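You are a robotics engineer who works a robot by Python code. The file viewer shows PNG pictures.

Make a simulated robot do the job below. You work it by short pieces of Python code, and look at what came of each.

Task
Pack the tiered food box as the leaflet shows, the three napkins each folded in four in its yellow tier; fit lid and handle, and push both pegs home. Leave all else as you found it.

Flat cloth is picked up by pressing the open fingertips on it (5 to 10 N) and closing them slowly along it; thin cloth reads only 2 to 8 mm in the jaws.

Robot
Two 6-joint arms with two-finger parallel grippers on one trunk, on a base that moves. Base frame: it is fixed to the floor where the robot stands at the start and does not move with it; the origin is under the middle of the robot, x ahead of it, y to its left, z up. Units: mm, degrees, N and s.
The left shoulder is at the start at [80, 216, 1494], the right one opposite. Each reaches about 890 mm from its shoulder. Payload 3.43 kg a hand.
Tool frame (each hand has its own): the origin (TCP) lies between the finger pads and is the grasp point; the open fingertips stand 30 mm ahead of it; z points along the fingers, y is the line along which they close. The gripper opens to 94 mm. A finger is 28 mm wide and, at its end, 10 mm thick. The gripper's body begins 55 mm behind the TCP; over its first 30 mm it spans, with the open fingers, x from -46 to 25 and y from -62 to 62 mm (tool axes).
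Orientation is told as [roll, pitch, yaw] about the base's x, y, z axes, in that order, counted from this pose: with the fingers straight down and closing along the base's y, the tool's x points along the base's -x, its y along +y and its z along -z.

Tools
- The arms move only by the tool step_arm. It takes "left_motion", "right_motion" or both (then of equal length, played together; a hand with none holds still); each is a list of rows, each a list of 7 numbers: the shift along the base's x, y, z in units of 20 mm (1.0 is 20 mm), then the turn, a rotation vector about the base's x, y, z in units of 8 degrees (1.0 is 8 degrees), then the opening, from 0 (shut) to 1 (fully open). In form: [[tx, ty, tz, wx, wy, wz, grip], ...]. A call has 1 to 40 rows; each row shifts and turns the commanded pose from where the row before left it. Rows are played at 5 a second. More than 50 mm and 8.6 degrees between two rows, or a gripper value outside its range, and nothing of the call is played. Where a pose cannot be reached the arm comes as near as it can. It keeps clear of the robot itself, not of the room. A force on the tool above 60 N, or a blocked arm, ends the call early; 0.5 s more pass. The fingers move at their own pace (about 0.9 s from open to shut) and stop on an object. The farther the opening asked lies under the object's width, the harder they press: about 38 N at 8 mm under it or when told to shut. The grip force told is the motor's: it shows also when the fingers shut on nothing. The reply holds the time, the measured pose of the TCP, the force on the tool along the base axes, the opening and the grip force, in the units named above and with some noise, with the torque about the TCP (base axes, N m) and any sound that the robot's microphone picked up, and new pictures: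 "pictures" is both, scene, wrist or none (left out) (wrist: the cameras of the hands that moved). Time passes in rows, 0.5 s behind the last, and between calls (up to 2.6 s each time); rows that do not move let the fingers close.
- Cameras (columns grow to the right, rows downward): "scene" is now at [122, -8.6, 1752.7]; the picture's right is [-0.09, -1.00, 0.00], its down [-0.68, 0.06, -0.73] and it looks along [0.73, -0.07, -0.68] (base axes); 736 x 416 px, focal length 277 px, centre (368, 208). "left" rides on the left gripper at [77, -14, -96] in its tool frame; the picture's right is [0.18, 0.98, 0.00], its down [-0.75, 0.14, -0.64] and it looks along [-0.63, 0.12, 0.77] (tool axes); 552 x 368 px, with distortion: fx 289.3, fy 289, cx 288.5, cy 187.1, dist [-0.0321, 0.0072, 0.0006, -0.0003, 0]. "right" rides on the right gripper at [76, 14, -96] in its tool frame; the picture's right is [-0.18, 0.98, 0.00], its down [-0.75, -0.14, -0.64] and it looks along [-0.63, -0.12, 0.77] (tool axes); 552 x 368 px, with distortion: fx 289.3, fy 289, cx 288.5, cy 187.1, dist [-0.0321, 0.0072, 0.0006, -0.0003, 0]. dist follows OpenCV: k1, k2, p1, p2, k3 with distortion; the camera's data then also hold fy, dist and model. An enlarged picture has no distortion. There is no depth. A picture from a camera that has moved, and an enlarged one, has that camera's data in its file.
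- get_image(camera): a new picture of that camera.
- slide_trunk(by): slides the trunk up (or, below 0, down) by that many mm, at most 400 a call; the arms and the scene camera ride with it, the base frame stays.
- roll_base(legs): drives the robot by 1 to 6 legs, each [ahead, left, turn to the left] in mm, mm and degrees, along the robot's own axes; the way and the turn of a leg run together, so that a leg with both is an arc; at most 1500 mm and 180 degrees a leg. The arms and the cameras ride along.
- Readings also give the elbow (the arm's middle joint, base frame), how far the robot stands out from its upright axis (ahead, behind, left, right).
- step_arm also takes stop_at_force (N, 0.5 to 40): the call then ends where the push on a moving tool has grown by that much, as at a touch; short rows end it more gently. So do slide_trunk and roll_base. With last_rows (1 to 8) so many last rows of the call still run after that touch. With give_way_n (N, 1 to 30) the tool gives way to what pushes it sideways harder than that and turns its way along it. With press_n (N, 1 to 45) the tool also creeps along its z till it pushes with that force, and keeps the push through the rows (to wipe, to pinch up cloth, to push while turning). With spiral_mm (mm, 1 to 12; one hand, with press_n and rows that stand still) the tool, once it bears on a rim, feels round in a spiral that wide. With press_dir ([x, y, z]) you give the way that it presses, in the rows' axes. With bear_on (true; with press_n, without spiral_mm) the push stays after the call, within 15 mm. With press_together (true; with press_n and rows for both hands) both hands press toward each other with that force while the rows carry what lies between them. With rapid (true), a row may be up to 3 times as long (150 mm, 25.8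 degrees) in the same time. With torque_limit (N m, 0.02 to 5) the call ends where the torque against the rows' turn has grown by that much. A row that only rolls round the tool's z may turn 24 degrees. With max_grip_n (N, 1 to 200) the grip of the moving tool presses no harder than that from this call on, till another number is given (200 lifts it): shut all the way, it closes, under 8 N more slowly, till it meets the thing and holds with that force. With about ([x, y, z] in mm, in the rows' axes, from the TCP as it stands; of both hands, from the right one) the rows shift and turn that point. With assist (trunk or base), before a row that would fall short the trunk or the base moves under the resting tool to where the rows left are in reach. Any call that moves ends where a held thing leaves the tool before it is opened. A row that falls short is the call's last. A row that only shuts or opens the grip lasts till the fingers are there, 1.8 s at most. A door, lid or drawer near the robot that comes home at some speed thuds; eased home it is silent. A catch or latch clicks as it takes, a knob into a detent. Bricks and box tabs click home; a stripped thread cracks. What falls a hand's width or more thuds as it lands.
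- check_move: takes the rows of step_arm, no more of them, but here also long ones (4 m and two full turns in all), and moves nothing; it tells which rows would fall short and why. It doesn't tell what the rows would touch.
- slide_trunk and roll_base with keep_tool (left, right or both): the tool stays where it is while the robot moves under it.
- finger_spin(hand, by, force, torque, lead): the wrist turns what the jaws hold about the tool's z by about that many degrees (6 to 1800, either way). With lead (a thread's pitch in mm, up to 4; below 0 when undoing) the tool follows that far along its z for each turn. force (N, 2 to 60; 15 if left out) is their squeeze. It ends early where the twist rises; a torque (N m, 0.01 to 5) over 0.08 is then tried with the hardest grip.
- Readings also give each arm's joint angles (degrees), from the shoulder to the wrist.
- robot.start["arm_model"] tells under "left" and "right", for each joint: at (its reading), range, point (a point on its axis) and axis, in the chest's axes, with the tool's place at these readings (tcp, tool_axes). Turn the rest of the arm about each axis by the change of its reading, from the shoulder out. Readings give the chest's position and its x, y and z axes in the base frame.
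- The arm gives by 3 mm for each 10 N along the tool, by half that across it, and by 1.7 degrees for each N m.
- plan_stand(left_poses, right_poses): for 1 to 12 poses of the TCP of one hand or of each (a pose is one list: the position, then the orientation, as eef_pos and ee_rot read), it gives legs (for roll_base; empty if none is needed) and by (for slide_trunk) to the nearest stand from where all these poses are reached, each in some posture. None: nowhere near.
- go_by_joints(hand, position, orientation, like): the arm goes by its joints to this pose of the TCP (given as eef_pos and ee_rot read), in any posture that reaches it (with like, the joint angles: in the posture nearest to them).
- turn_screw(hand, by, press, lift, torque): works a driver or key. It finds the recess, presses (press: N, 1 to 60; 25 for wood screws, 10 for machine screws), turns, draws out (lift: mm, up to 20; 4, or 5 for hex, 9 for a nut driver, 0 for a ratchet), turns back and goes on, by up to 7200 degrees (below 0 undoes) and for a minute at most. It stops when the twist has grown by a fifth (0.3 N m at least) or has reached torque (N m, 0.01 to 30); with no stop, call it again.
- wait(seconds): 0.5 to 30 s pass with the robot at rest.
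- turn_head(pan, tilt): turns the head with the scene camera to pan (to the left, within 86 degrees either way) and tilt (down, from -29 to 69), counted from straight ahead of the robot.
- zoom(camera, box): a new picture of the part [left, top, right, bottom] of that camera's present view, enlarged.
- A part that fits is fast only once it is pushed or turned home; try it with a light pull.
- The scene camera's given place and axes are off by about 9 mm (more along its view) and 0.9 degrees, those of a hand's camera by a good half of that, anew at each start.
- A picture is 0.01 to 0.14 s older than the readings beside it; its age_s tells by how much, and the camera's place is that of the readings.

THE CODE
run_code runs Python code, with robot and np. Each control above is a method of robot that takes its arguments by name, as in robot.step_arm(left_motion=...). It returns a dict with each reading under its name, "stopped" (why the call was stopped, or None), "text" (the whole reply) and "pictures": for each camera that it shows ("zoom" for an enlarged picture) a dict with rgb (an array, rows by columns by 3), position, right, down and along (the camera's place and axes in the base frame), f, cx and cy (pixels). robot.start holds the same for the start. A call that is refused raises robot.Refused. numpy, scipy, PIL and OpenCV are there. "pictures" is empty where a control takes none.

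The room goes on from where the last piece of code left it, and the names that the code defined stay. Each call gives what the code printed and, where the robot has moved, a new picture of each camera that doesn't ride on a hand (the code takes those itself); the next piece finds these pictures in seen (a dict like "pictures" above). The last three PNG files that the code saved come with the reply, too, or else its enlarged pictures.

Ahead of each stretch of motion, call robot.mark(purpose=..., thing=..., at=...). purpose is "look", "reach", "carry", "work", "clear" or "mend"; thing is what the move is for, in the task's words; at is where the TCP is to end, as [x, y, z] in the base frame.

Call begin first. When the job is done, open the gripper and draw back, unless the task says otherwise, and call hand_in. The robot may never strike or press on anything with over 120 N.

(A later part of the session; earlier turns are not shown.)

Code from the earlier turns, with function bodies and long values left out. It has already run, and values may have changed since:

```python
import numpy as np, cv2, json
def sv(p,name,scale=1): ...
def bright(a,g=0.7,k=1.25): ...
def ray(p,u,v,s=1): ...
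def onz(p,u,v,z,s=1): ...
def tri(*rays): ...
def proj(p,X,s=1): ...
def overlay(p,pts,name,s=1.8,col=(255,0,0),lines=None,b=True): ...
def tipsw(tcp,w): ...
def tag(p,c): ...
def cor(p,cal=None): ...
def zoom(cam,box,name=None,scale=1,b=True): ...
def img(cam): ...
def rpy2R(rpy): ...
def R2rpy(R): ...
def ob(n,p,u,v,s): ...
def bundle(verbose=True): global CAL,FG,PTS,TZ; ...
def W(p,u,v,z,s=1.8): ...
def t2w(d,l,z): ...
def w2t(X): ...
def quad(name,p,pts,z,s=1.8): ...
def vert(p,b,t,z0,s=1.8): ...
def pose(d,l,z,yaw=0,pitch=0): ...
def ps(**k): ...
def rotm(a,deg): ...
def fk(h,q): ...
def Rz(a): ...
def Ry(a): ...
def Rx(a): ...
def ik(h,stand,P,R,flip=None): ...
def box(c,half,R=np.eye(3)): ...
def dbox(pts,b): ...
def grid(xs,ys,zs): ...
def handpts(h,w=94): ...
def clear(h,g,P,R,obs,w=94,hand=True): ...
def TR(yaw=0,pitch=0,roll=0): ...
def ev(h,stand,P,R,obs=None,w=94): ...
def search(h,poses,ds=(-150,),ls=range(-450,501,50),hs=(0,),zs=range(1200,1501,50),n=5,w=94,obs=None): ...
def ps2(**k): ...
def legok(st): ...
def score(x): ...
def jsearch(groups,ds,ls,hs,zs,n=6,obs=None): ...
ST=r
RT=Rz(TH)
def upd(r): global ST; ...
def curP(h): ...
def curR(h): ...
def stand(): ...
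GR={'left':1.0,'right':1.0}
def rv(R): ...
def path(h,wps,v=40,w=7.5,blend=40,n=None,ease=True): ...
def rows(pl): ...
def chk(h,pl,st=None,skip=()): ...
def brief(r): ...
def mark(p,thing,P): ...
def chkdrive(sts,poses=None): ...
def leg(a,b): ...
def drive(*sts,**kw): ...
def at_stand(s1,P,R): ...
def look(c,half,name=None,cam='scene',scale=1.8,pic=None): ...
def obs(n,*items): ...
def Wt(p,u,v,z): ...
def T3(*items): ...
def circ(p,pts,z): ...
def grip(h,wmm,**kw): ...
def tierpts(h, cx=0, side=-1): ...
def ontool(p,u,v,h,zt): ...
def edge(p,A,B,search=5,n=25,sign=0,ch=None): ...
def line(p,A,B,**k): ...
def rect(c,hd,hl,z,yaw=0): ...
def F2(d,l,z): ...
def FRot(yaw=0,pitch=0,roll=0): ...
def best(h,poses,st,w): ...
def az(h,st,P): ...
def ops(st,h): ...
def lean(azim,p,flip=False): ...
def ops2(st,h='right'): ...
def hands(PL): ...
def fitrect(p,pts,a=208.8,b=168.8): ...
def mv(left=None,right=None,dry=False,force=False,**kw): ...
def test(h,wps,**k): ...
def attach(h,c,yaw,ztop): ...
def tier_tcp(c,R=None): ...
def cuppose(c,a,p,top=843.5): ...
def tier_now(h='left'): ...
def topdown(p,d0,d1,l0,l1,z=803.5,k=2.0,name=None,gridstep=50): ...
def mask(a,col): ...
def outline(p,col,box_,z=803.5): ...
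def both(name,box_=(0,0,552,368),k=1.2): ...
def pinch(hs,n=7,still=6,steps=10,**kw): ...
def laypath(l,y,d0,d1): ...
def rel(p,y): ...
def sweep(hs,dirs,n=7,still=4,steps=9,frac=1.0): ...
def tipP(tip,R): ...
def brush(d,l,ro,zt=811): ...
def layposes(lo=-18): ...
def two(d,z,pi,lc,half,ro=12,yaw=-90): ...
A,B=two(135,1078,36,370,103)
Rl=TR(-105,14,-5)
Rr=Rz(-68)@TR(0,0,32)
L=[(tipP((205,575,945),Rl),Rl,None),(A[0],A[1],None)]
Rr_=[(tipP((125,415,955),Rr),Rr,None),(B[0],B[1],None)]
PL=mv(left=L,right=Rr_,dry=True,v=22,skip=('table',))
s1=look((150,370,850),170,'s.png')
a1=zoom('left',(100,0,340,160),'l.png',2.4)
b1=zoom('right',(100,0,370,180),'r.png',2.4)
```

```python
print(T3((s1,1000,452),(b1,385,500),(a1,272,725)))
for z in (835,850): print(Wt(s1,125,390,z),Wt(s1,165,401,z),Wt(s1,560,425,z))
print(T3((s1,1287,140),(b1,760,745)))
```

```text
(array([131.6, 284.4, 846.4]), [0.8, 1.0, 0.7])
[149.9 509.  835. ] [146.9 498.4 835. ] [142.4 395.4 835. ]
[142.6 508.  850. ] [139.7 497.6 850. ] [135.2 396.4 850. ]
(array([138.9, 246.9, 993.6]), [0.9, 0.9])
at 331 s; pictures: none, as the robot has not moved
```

```python
A,B=two(165,1066,24,370,111,ro=32)
mv(left=[(A[0],A[1],None)],right=[(B[0],B[1],None)],v=14,w=5,skip=('table',))
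a,b=both('w.png'); s=look((170,370,940),230,'s.png')
```

```text
left rows 7 clear (362, 'leaf', 0) margin 17 D 399 qend [-13.0, 5.0, 0.0, 121.0, 23.0, -93.0, -62.0]
right rows 7 clear (85, 'leaf', 7) margin 10 D 400 qend [16.0, 5.0, 0.0, 121.0, 37.0, -104.0, 98.0]
t333 
 l P[ 153.1  495.1 1089.3] rot[ 24.2 -31.8 -89.8] F[-1.1  0.5 -1.2] T[-0.24, -0.17, -0.14] w1.9 g38
 r P[ 153.   243.9 1088.7] rot[ 24.   32.2 -89.9] F[-1.9  1.3 -0.4] T[-0.29, -0.13, -0.1] w1.9 g38
 stand [-345.7  454.4    0.5 1447.5] ["left joints allow a turn about the tool's z of: [110.0, -230.0]", "right joints allow a turn about the tool's z of: [70.0, -270.0]"]
at 334 s; pictures: scene, w.png, s.png
```

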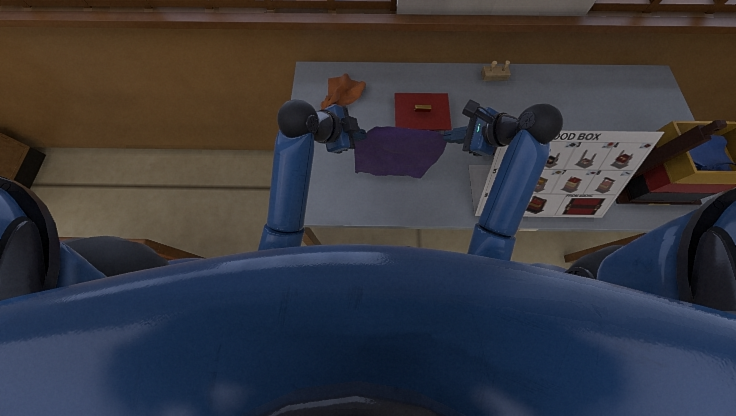

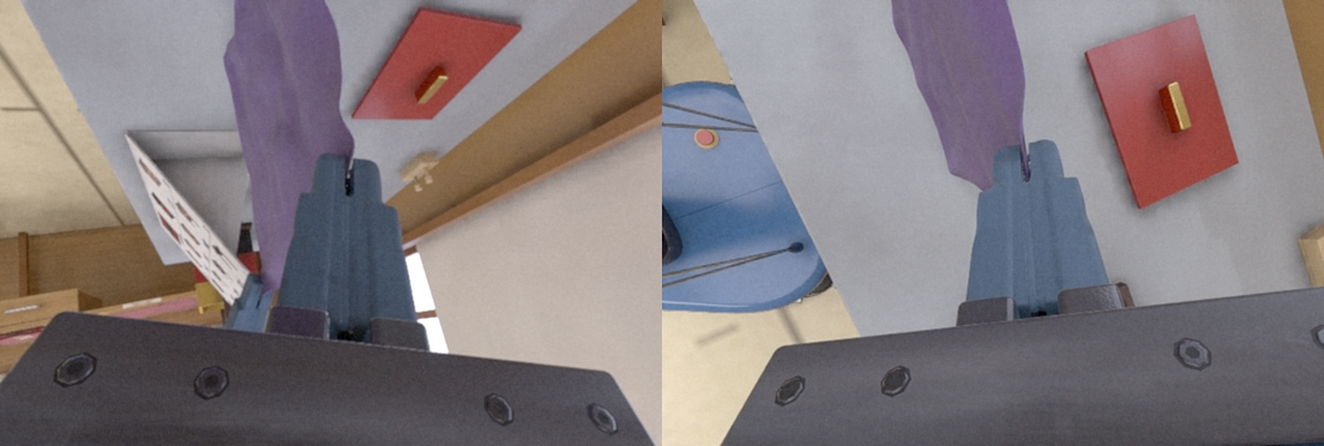

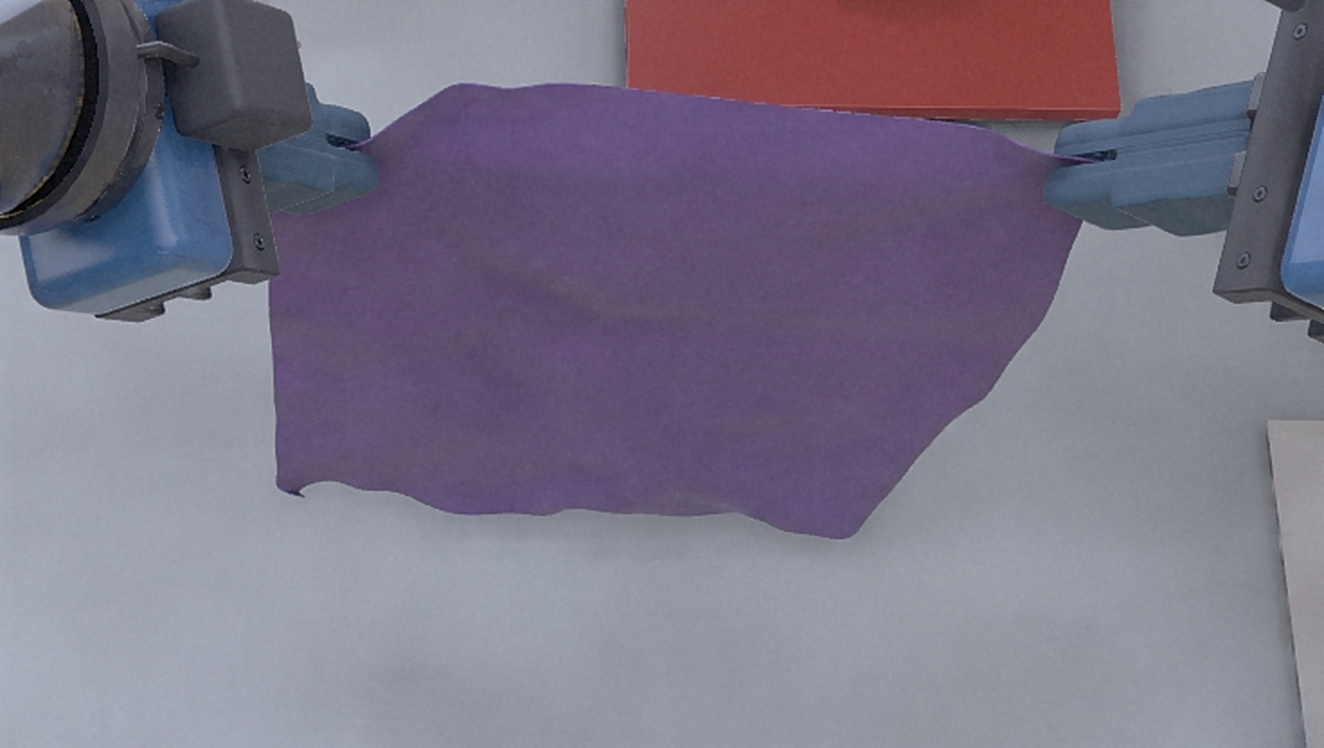

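```python
mark('work','fold purple napkin in half',(225,500,842))
W=[two(258,1052,14,390,112,ro=25),two(205,985,16,392,112,ro=18),two(112,938,22,392,112,ro=12)]
L=[(w[0][0],w[0][1],None) for w in W]; Rr_=[(w[1][0],w[1][1],None) for w in W]
mv(left=L,right=Rr_,v=16,w=5,blend=25,skip=('table',))
a,b=both('w.png'); s=look((200,390,830),200,'s.png')
```

```text
left rows 19 clear (373, 'leaf', 18) margin 15 D 504 qend [-23.0, -5.0, 0.0, 114.0, 2.0, -84.0, -65.0]
right rows 19 clear (84, 'leaf', 0) margin 8 D 498 qend [1.0, -10.0, 0.0, 118.0, 11.0, -87.0, 93.0]
t338 
 l P[100.1 509.7 964.8] rot[ 21.6 -12.7 -90.2] F[ 0.8 -2.6 -1.7] T[-0.35, -0.03, -0.18] w1.9 g38
 r P[ 99.5 274.5 965.8] rot[ 21.9  12.1 -90. ] F[0.3 3.1 1.4] T[-0.07, 0.11, 0.15] w1.9 g39
 stand [-346.   454.4    0.5 1447.5] ["left joints allow a turn about the tool's z of: [100.0, -230.0]", "right joints allow a turn about the tool's z of: [80.0, -260.0]"]
at 338 s; pictures: scene, w.png, s.png
```

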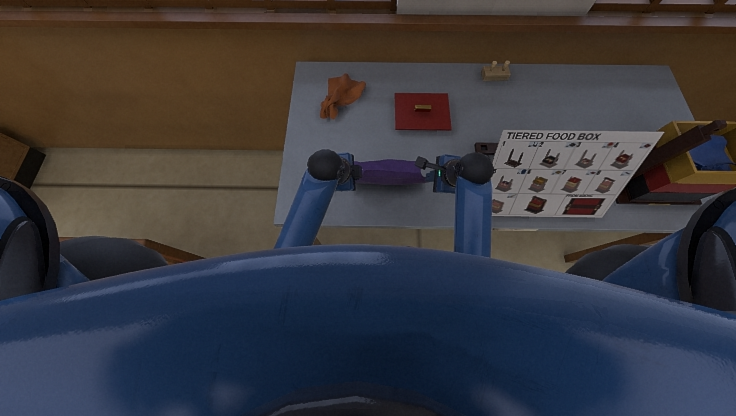

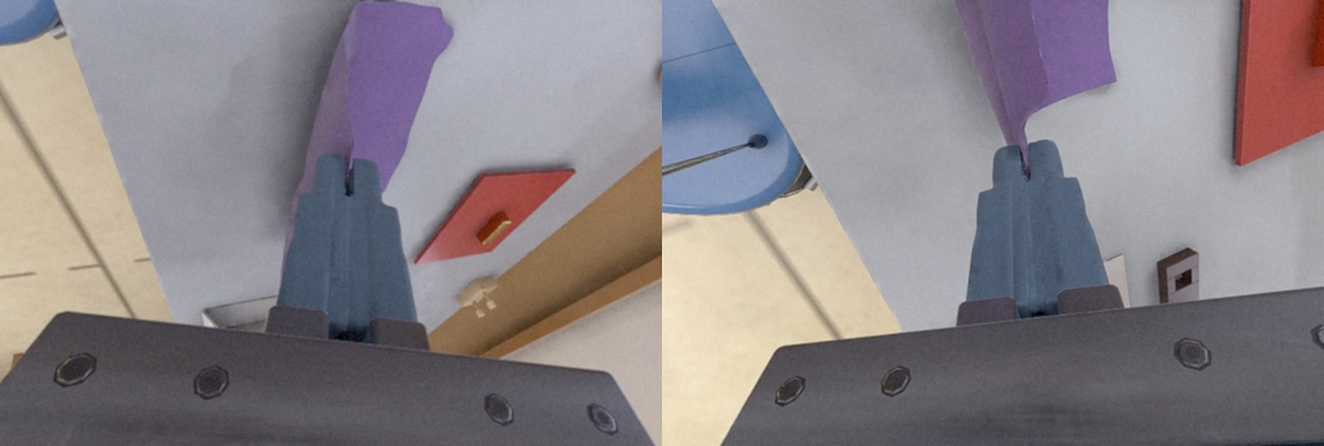

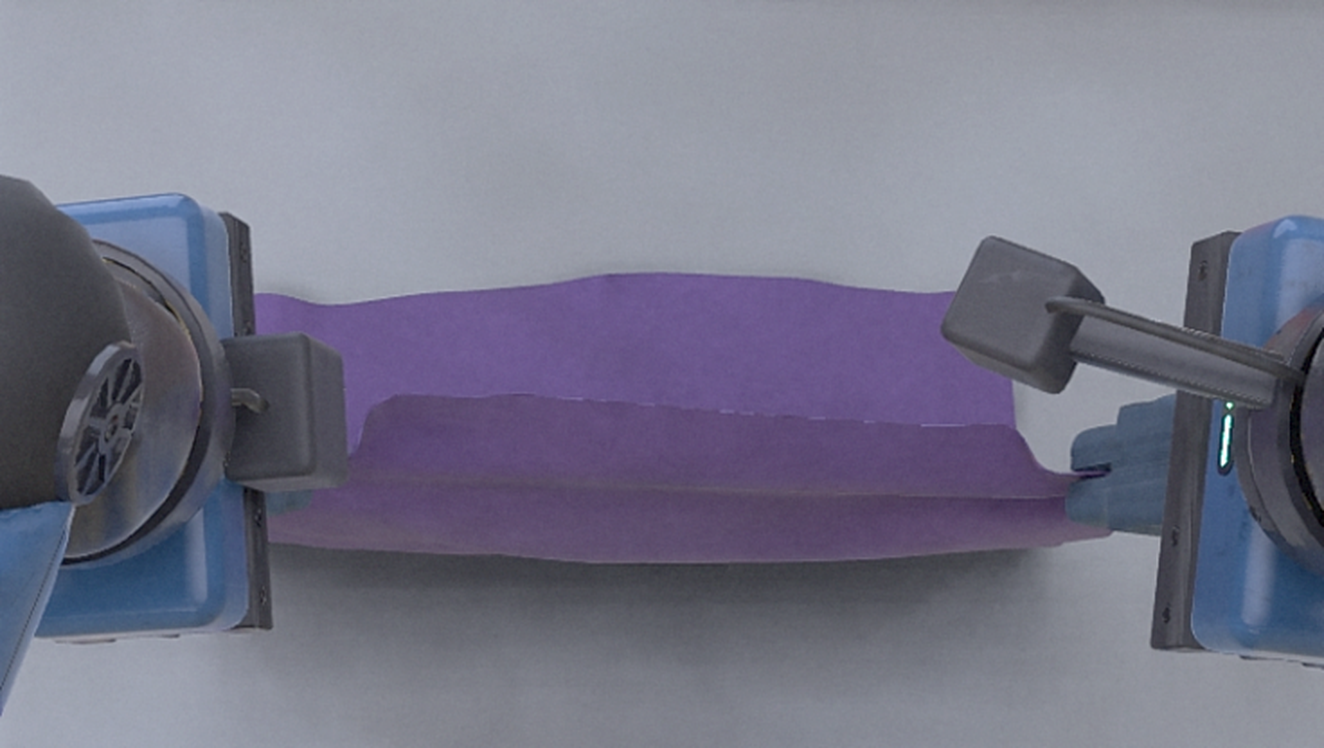

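```python
a1=zoom('left',(255,0,405,100),'l.png',2.4)
print(Wt(b,(1116-662)*2,82*2,804))
for uv in [(440,8),(453,30),(437,57),(360,2)]: print(Wt(a,uv[0]*2,uv[1]*2,804))
for uv in [(265,293),(340,305),(620,273),(800,278),(950,293)]: print(Wt(s,*uv,804))
print(T3((s,400,396),(a,347*2,60*2)))
```

```text
Traceback (most recent call last):
  File "code157", line 2, in <module>
    print(Wt(b,(1116-662)*2,82*2,804))
          ~~^^^^^^^^^^^^^^^^^^^^^^^^^
  File "code25", line 4, in Wt
    def Wt(p,u,v,z): return w2t(W(p,u,v,z,1.8 if p['cam']=='scene' else 2.4))
                                ~^^^^^^^^^^^^^^^^^^^^^^^^^^^^^^^^^^^^^^^^^^^
TypeError: 'list' object is not callable
at 338 s; pictures: l.png
```

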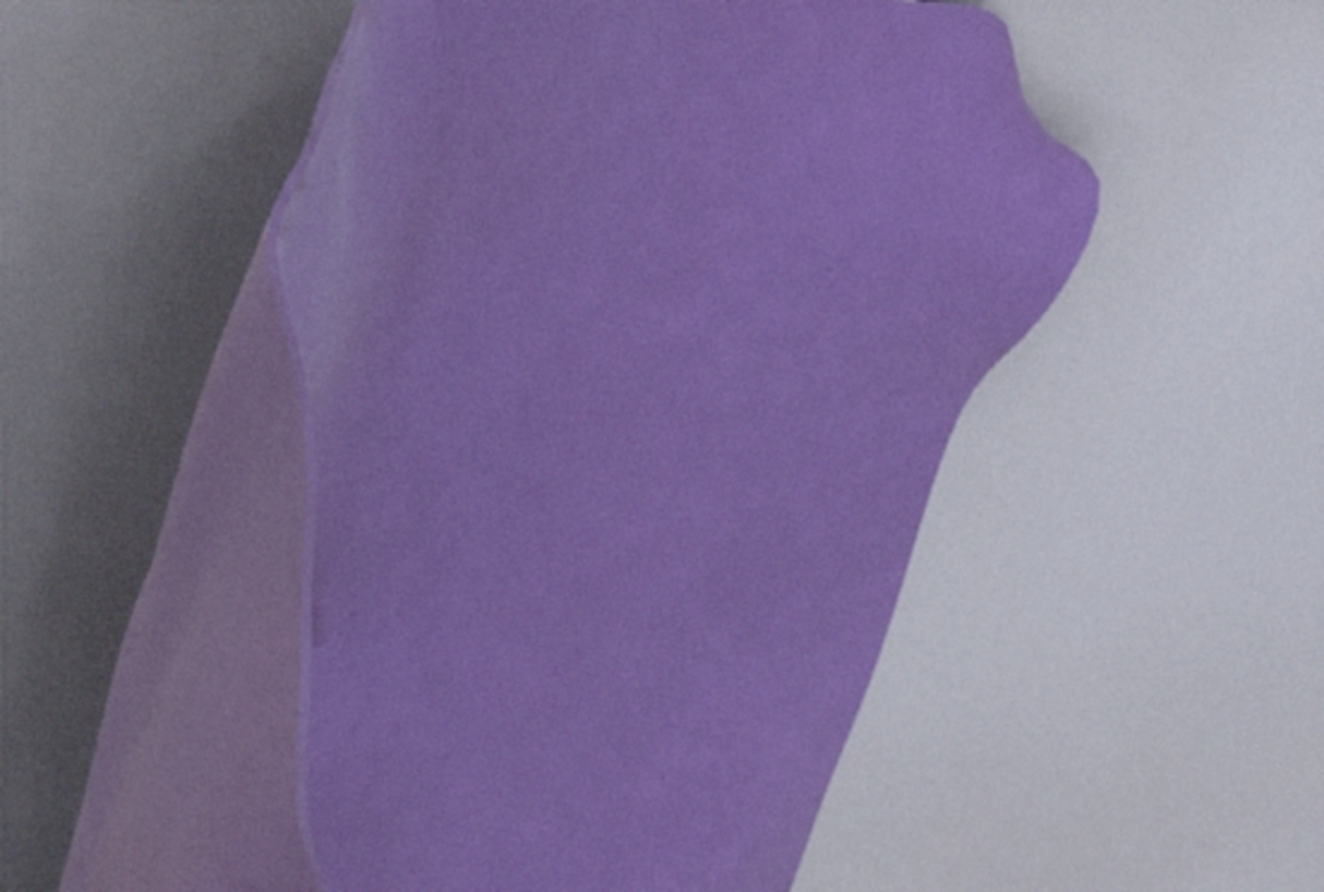

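```python
def W(p,u,v,z,s=1.8): return onz(cor(p),u,v,z,s)
print(Wt(b,(1116-662)*2,82*2,804))
for uv in [(440,8),(453,30),(437,57),(360,2)]: print(Wt(a,uv[0]*2,uv[1]*2,804))
for uv in [(265,293),(340,305),(620,273),(800,278),(950,293)]: print(Wt(s,*uv,804))
print(T3((s,400,396),(a,347*2,60*2)))
```

```text
[245.9 279.  804. ]
[220.5 530.  804. ]
[239.4 517.8 804. ]
[236.5 497.4 804. ]
[161.2 525.2 804. ]
[240.2 513.1 804. ]
[236.5 489.4 804. ]
[249.9 401.5 804. ]
[249.4 344.8 804. ]
[245.1 297.8 804. ]
(array([193.7, 471.6, 784.1]), [19.3, 19.3])
at 338 s; pictures: none, as the robot has not moved
```

```python
def pair(tl,tr,pi,ro,yaw=-90):
    Rl=TR(yaw,pi,-ro); Rr=TR(yaw,pi,ro); return (tipP(tl,Rl),Rl),(tipP(tr,Rr),Rr)
WP=[pair((170,508,895),(175,288,895),4,10),pair((220,510,845),(229,291,845),-10,6),pair((224,510,811),(233,291,811),-12,4)]
L=[(w[0][0],w[0][1],None,sp) for w,sp in zip(WP,(16,14,8))]; Rr_=[(w[1][0],w[1][1],None,sp) for w,sp in zip(WP,(16,14,8))]
mv(left=L,right=Rr_,w=5,blend=15,skip=('table',))
a,b=both('w.png'); s=look((190,400,810),200,'s.png')
```

```text
left hand would fall short: row 16 (row 16: the arm is stretched; short by 5.0 mm and 0.0 degrees; the last pose is in reach with the trunk moved by -150.0 mm; with assist the robot looks for a place from which the rows are in reach)
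Traceback (most recent call last):
  File "code160", line 5, in <module>
    mv(left=L,right=Rr_,w=5,blend=15,skip=('table',))
    ~~^^^^^^^^^^^^^^^^^^^^^^^^^^^^^^^^^^^^^^^^^^^^^^^
  File "code52", line 20, in mv
    if 'every row is in reach' not in t: print(t); raise RuntimeError('not moved')
                                                   ^^^^^^^^^^^^^^^^^^^^^^^^^^^^^^^
RuntimeError: not moved
at 338 s; pictures: scene
```

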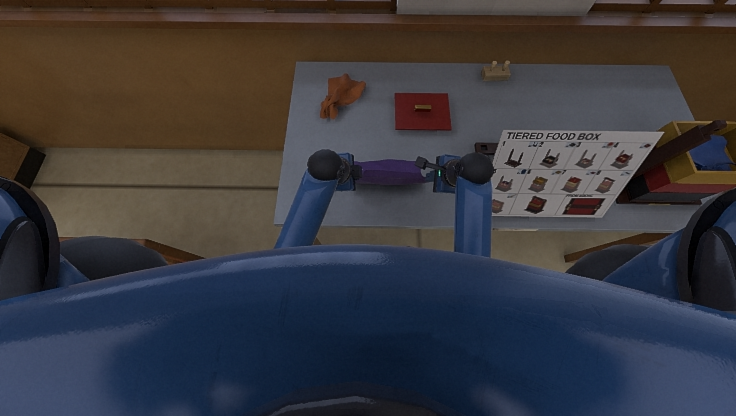

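```python
WP=[pair((170,508,895),(175,288,895),6,10),pair((220,510,845),(229,291,845),-5,6),pair((224,510,811),(233,291,811),-6,4)]
L=[(w[0][0],w[0][1],None,sp) for w,sp in zip(WP,(16,14,8))]; Rr_=[(w[1][0],w[1][1],None,sp) for w,sp in zip(WP,(16,14,8))]
mv(left=L,right=Rr_,w=5,blend=15,skip=('table',))
a,b=both('w.png'); s=look((190,400,810),200,'s.png')
```

```text
left rows 17 clear (366, 'leaf', 9) margin 23 D 671 qend [-16.0, 37.0, 0.0, 35.0, 6.0, -76.0, -76.0]
right rows 17 clear (102, 'leaf', 5) margin 20 D 661 qend [-3.0, 32.0, 0.0, 43.0, 4.0, -81.0, 93.0]
t342 
 l P[227.7 511.8 841.1] rot[ -5.6  -3.7 -90.1] F[-0.6 -1.7 -0.2] T[-0.02, 0.16, -0.2] w1.9 g38
 r P[237.  288.8 840.7] rot[ -5.7   4.1 -90.3] F[-0.1  0.8  1.4] T[0.1, -0.14, 0.08] w1.9 g39
 stand [-346.   454.4    0.5 1447.5] ["left joints allow a turn about the tool's z of: [90.0, -240.0]", "right joints allow a turn about the tool's z of: [80.0, -260.0]"]
at 342 s; pictures: scene, w.png, s.png
```

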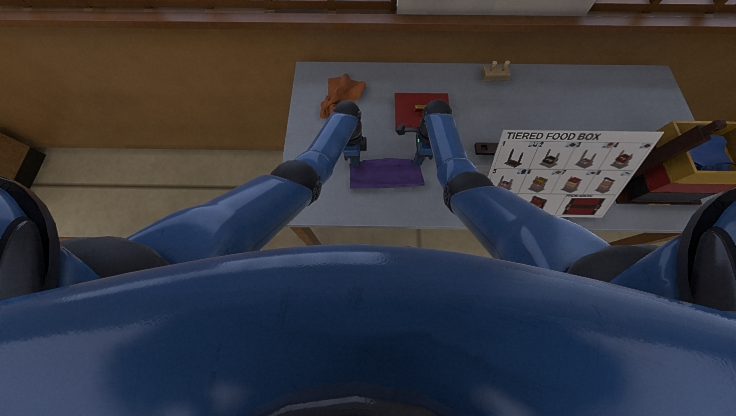

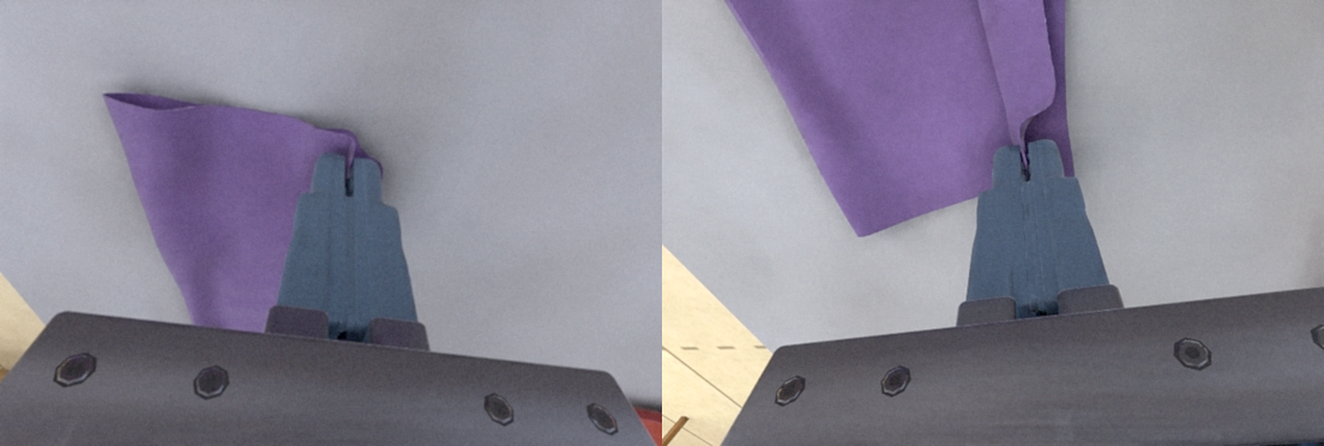

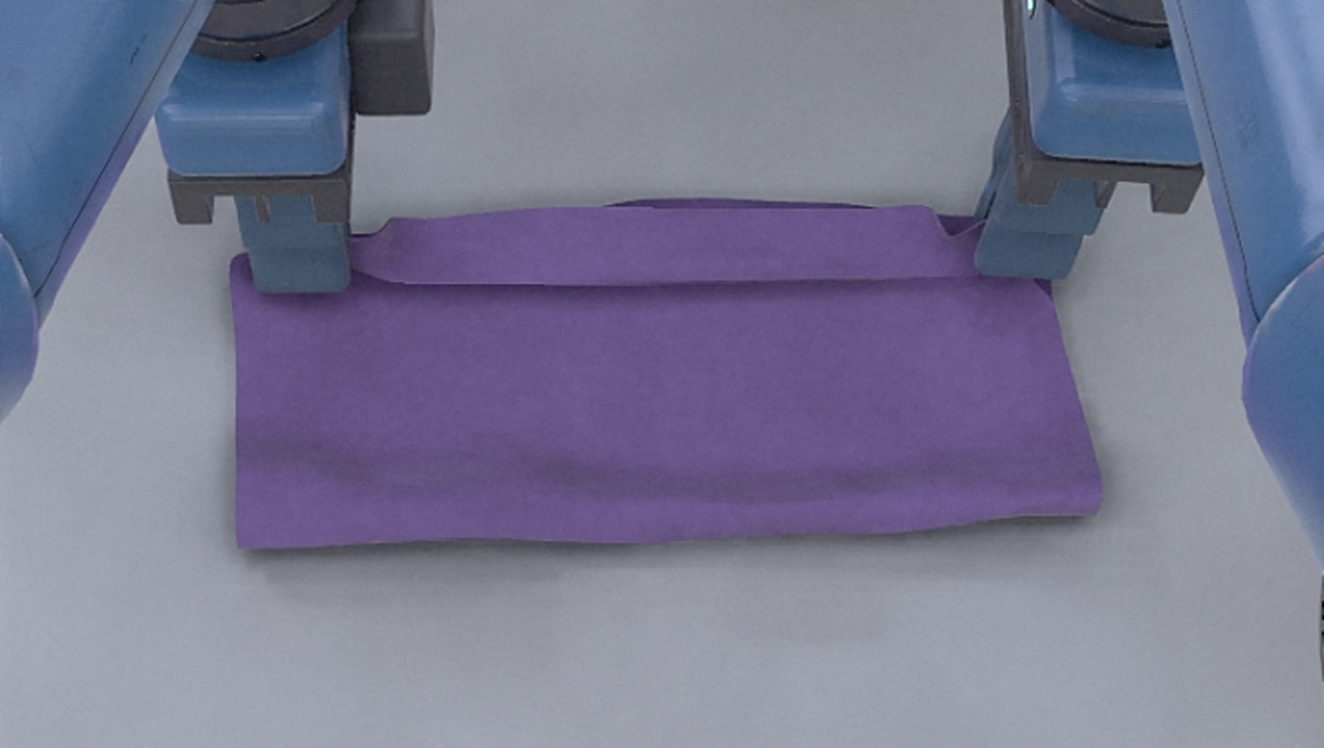

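```python
def brushd(d,l,sg=1,zt=809.5,pi0=-6,far=30):
    return [(tipP((d+sg*2,l,zt+2),TR(-90,pi0*0.8)),TR(-90,pi0*0.8),9,1.5),(tipP((d+sg*10,l,zt+1),TR(-90,pi0*0.3)),TR(-90,pi0*0.3),18,4),(tipP((d+sg*far,l,zt),TR(-90,2*sg)),TR(-90,2*sg),20,8),((d+sg*(far+2),l,875),TR(-90,2*sg),30,14)]
mark('clear','purple napkin',(250,510,875))
mv(left=brushd(224,511,far=32),right=brushd(233,290,far=26),w=5,blend=6,skip=('table',))
a,b=both('w.png'); s=look((190,400,810),200,'s.png')
```

```text
left rows 9 clear (358, 'leaf', 2) margin 32 D 672 qend [-18.0, 35.0, 0.0, 46.0, -1.0, -78.0, -73.0]
right rows 9 clear (118, 'leaf', 0) margin 33 D 660 qend [-5.0, 29.0, 0.0, 55.0, -0.0, -82.0, 96.0]
t344 
 l P[257.6 511.3 874.8] rot[  1.8   0.2 -90.1] F[-0.5  1.1 -1. ] T[-0.17, 0.14, -0.2] w30.0 g0
 r P[260.6 289.5 874.7] rot[  1.6  -0.3 -90. ] F[ 0.7 -0.1 -1.5] T[-0.04, 0.07, -0.04] w28.9 g0
 stand [-345.4  454.4    0.5 1447.5] ["left joints allow a turn about the tool's z of: [100.0, -240.0]", "right joints allow a turn about the tool's z of: [70.0, -260.0]"]
at 344 s; pictures: scene, w.png, s.png
```

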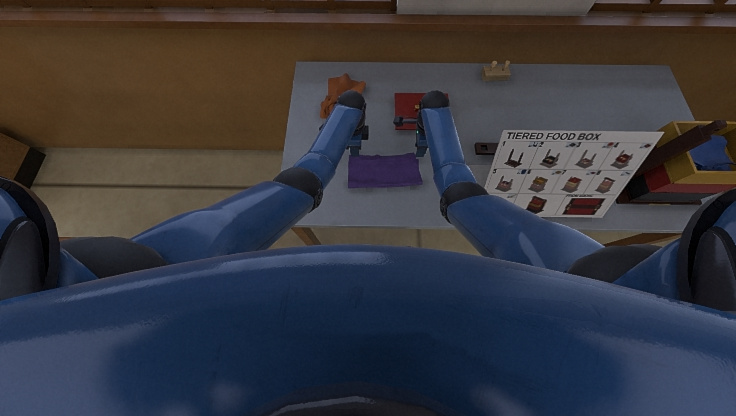

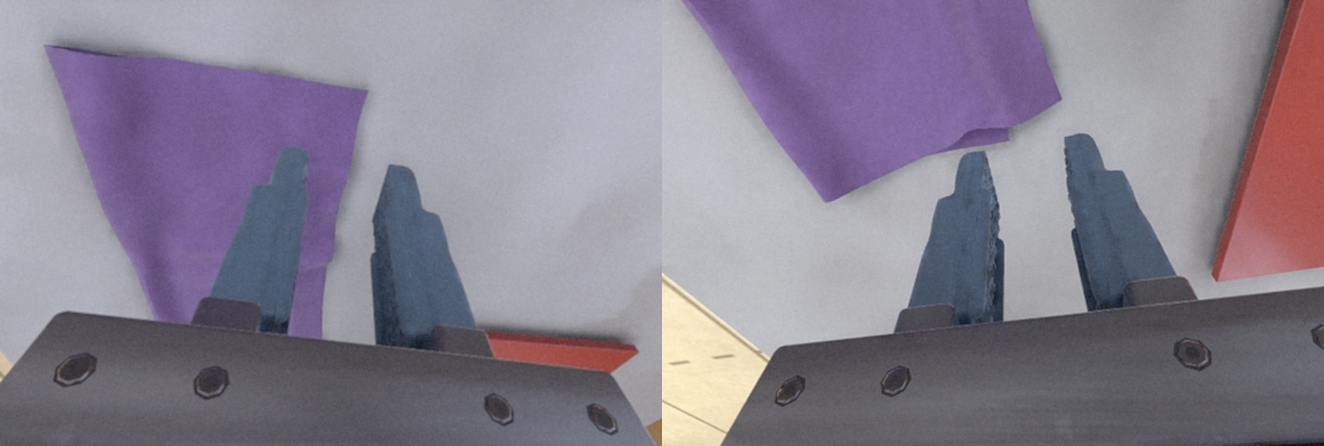

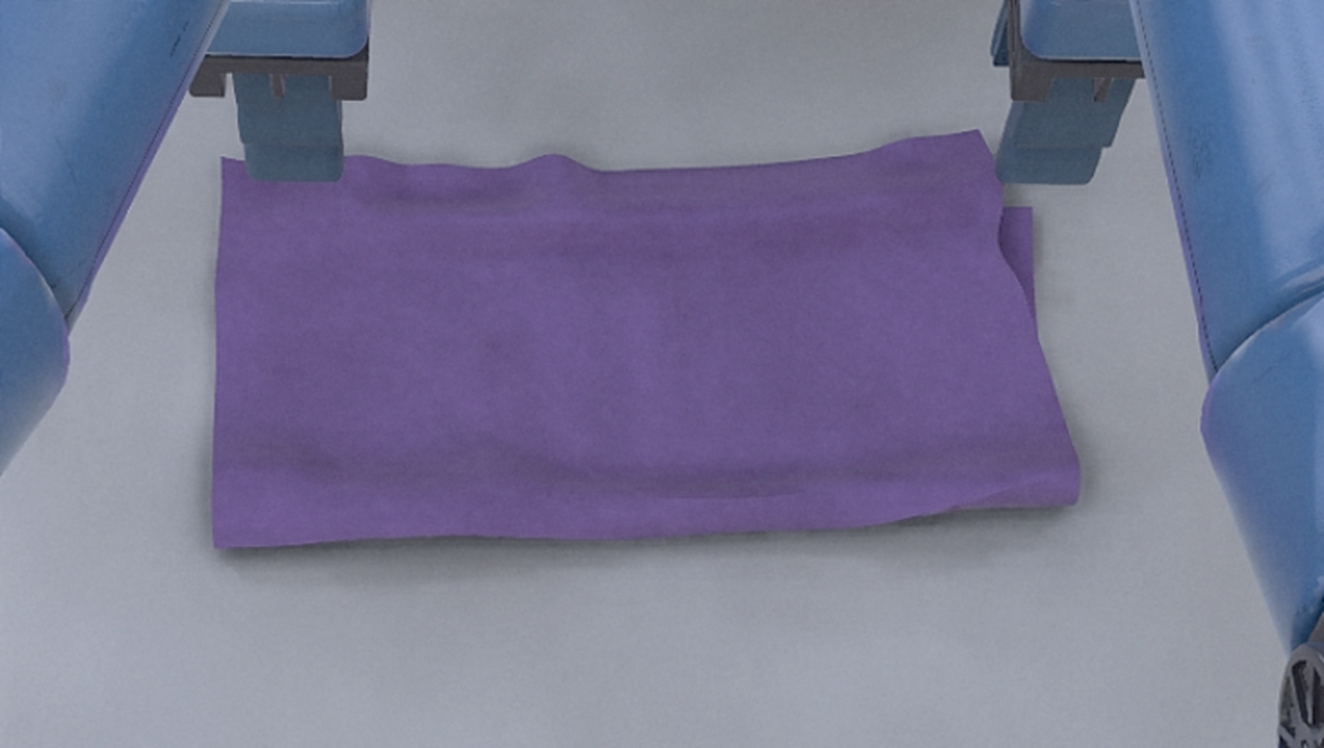

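```python
for uv in [(222,157),(979,130),(1032,207),(1078,500),(215,547),(640,538)]: print(Wt(s,*uv,805))
mark('work','even up the purple napkin',(176,480,832))
R=TR(-90)
mv(left=[((205,487,862),R,30),((200,485,833.5),R,30,8)],right=[((208,325,862),R,30),((203,327,833.5),R,30,8)],v=22,blend=15,skip=('table',),quiet=True)
def drag(hs,dvs,n=4,still=3,steps=5):
    a={}
    for h,dv in zip(hs,dvs):
        g=GR[h]; s_=RT@np.array([*dv,0.])/steps/20
        a[h+'_motion']=[[0,0,0,0,0,0,g]]*still+[[*map(float,s_),0,0,0,g]]*steps
    r=upd(robot.step_arm(**a,press_n=n)); brief(r); return r
drag(['left','right'],[(-23,0),(-25,0)])
a,b=both('w.png'); s=look((190,400,810),200,'s.png')
```

```text
[265.6 537.1 805. ]
[280.6 300.7 805. ]
[253.5 285.2 805. ]
[153.6 275.4 805. ]
[132.3 532.8 805. ]
[138.2 406.4 805. ]
t346 
 l P[200.  485.1 833.6] rot[ -0.2   0.  -90.1] F[ 0.5  0.8 -0.6] T[-0.23, 0.33, -0.16] w30.0 g0
 r P[203.2 326.9 833.7] rot[  0.4   0.1 -89.9] F[0.1 0.2 2.3] T[-0.05, 0.05, 0.17] w28.9 g0
 stand [-345.3  454.3    0.5 1447.5] ["left joints allow a turn about the tool's z of: [100.0, -240.0]", "right joints allow a turn about the tool's z of: [70.0, -270.0]"]
t348 
 l P[178.4 484.6 831.8] rot[  0.1   0.  -90. ] F[ 1.4 -1.3  4.7] T[0.15, 0.14, -0.2] w30.0 g0
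 r P[177.8 326.7 831.5] rot[  0.5   0.1 -90. ] F[4.5 0.  4.1] T[0.12, 0.62, -0.04] w28.5 g0
 stand [-346.7  454.5    0.5 1447.6] ["left joints allow a turn about the tool's z of: [100.0, -240.0]", "right joints allow a turn about the tool's z of: [70.0, -270.0]"]
at 348 s; pictures: scene, w.png, s.png
```

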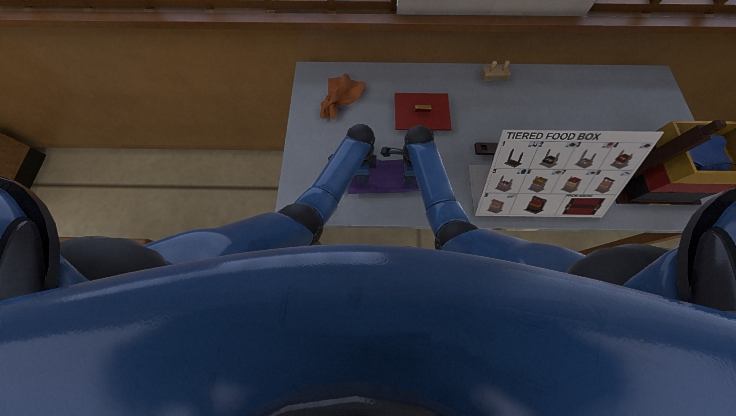

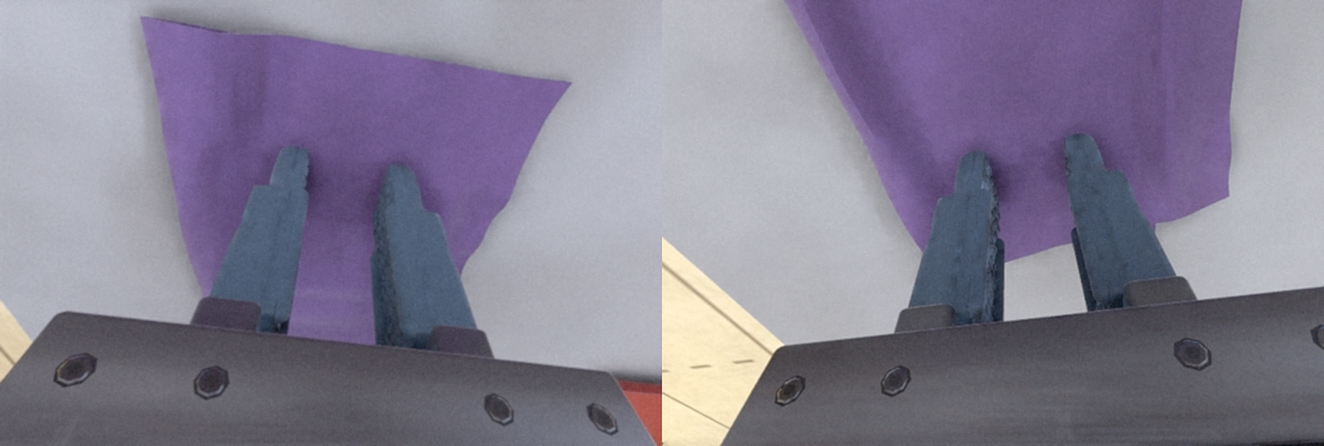

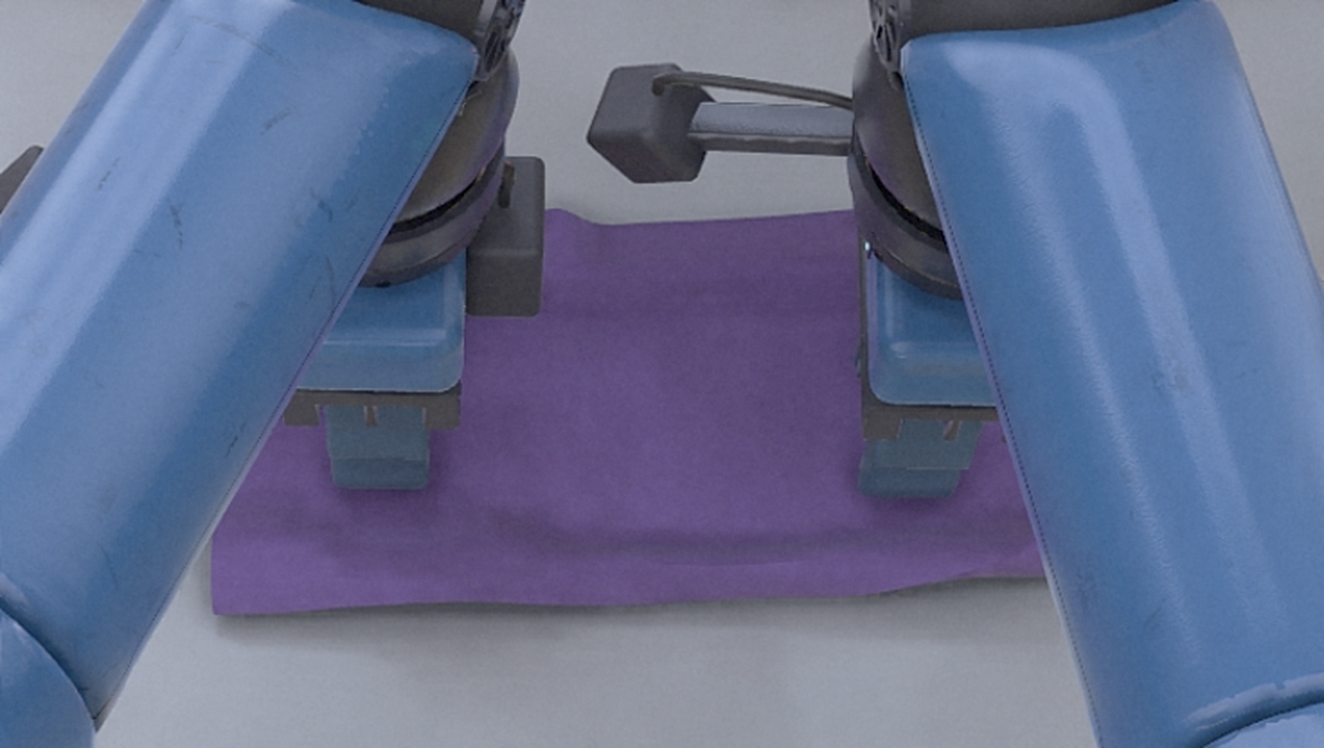

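```python
print(Wt(b,(1229-662)*2,195*2,804),Wt(b,(1157-662)*2,222*2,804),Wt(a,571*2,82*2,804))
sweep(['left','right'],[(-1,0),(-1,0)],n=6,still=1,steps=7)
a,b=both('w.png')
print(ST['left_grip_width'],ST['right_grip_width'])
```

```text
[259.1 303.  804. ] [230.5 293.6 804. ] [244.5 539.7 804. ]
t350 
 l P[164.4 484.7 831.7] rot[  0.3  -0.3 -90. ] F[1.8 2.  6.3] T[-0.18, 0.19, 0.02] w1.9 g7
 r P[166.3 327.8 831.5] rot[  0.3   0.  -90. ] F[3.2 0.  5. ] T[0.04, 0.22, 0.1] w2.2 g6
 stand [-346.7  454.5    0.5 1447.6] ["left joints allow a turn about the tool's z of: [100.0, -230.0]", "right joints allow a turn about the tool's z of: [70.0, -270.0]"]
1.9 2.2
at 350 s; pictures: scene, w.png
```

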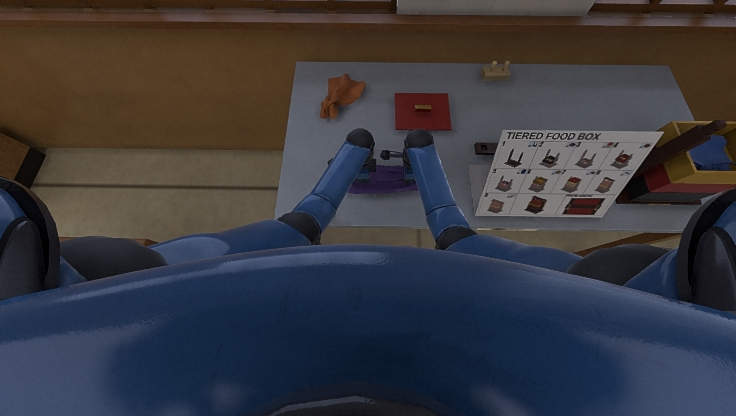

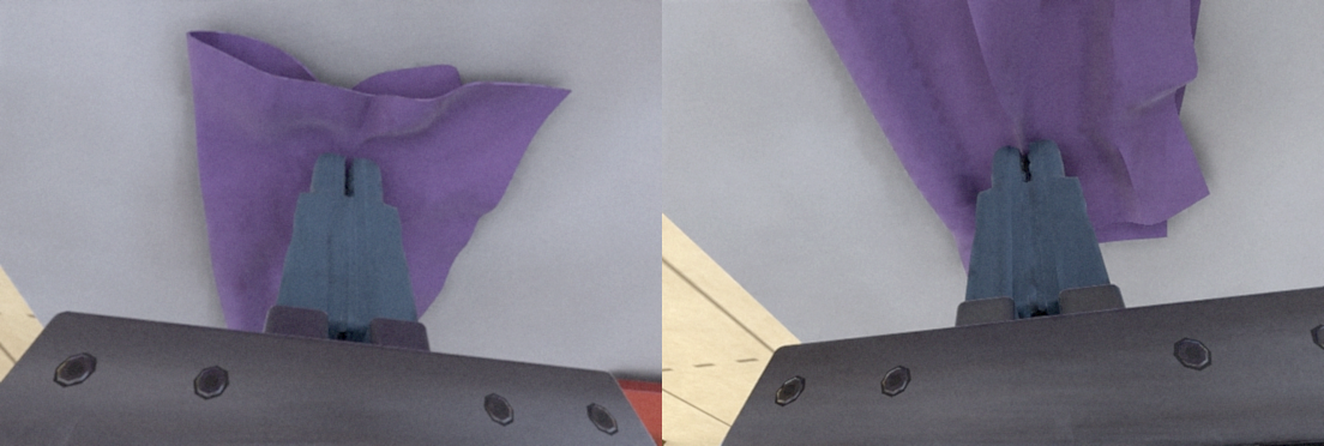

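```python
def spread(hs,dirs,wmm,n=5,steps=7):
    a={}
    for h,dv in zip(hs,dirs):
        w0=ST[h+'_grip_width']; s_=RT@np.array([*dv,0.])*(wmm-w0)/2/steps/20
        a[h+'_motion']=[[*map(float,s_),0,0,0,float(x)] for x in np.linspace(w0/94,wmm/94,steps+1)[1:]]+[[0,0,0,0,0,0,wmm/94]]; GR[h]=wmm/94
    r=upd(robot.step_arm(**a,press_n=n)); brief(r); return r
spread(['left','right'],[(-1,0),(-1,0)],30)
Pl,Pr=curP('left'),curP('right')
mv(left=[(Pl+[0,0,25],None,None,10),(Pl+[10,25,60],TR(-70),None,20)],right=[(Pr+[0,0,25],None,None,10),(Pr+[0,-40,70],TR(-80),None,20)],skip=('table',),quiet=True,blend=10)
a,b=both('w.png'); s=look((170,400,810),200,'s.png')
```

```text
t352 
 l P[149.8 485.  831.7] rot[  0.3  -0.2 -89.9] F[2.5 1.6 4.6] T[-0.37, 0.33, -0.15] w29.6 g0
 r P[152.  327.4 831.4] rot[  0.2   0.  -89.8] F[4.1 1.  6.7] T[0.02, 0.35, -0.01] w29.2 g0
 stand [-346.5  454.4    0.5 1447.5] ["left joints allow a turn about the tool's z of: [100.0, -230.0]", "right joints allow a turn about the tool's z of: [70.0, -270.0]"]
t354 
 l P[158.6 510.7 889. ] rot[ -0.4   0.1 -70. ] F[ 1.1 -0.5 -1.8] T[-0.01, 0.5, -0.27] w30.0 g0
 r P[151.6 286.7 898.4] rot[ -0.    0.1 -79.9] F[-0.3 -0.6 -1.6] T[0.18, -0.03, -0.23] w29.6 g0
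 stand [-345.1  454.3    0.5 1447.5] ["left joints allow a turn about the tool's z of: [120.0, -220.0]", "right joints allow a turn about the tool's z of: [80.0, -250.0]"]
at 354 s; pictures: scene, w.png, s.png
```

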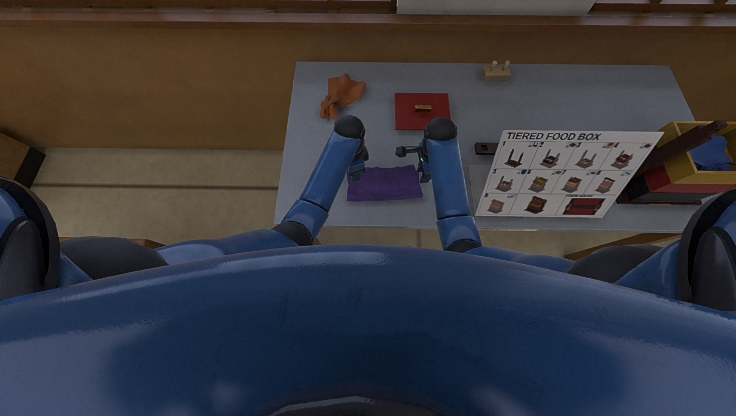

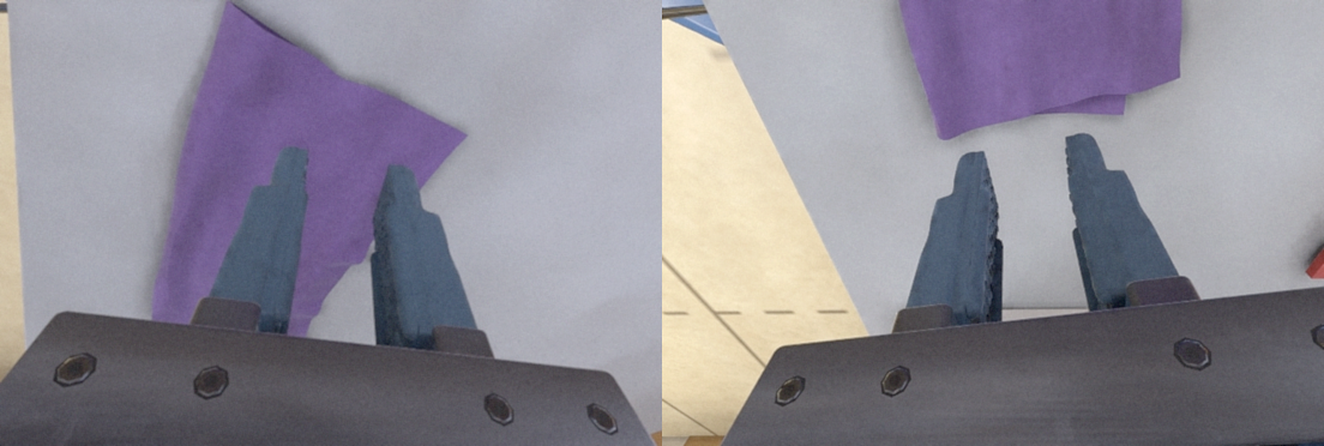

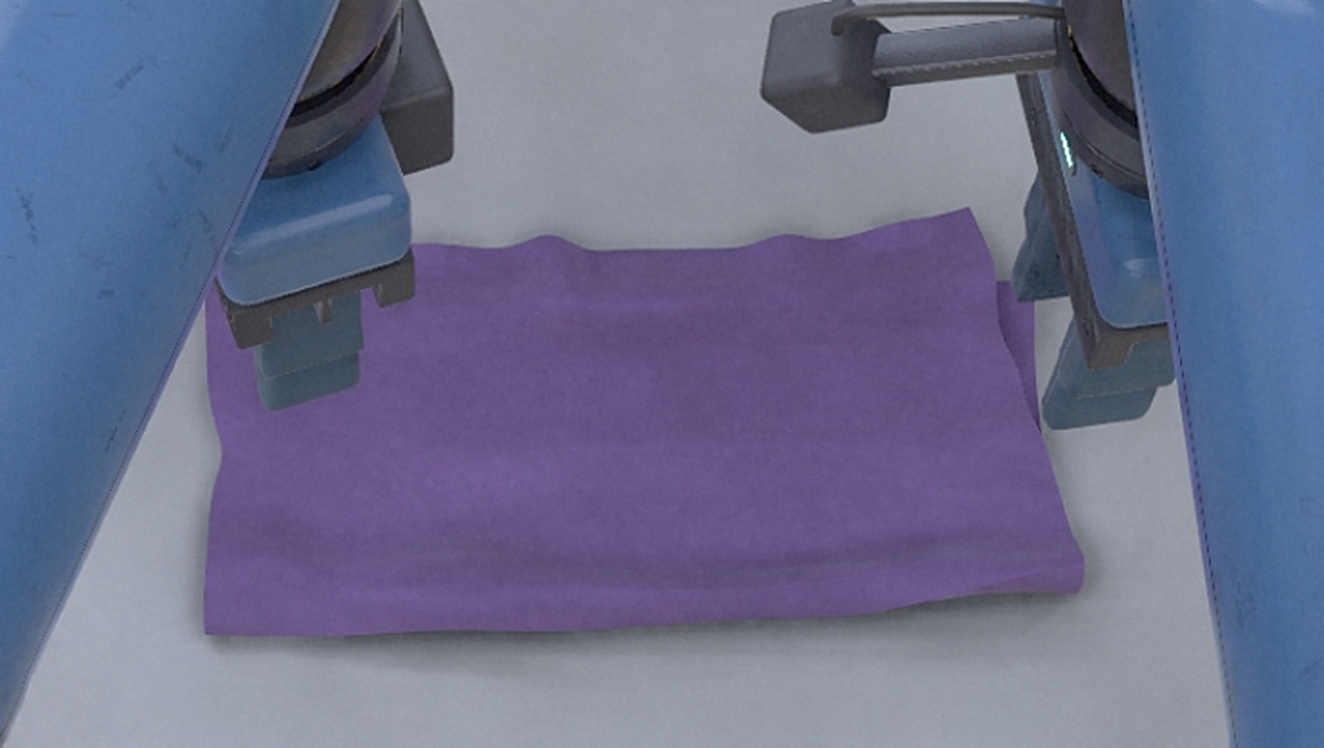

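```python
for uv in [(969,208),(1033,281),(1082,590),(206,634),(640,250),(640,628),(900,222),(420,245)]: print(Wt(s,*uv,805))
print(Wt(a,467*2,135*2,804),Wt(a,232*2,2*2,806),Wt(a,420*2,190*2,804))
a1=zoom('left',(230,20,440,160),'l.png',2.4)
```

```text
[232.2 304.8 805. ]
[207.2 286.  805. ]
[104.7 275.6 805. ]
[ 84.8 534.1 805. ]
[215.2 406.6 805. ]
[ 89.6 406.3 805. ]
[226.8 326.3 805. ]
[215.4 474.5 805. ]
[216.3 542.8 804. ] [ 87.8 536.2 806. ] [216.9 501.9 804. ]
at 354 s; pictures: l.png
```

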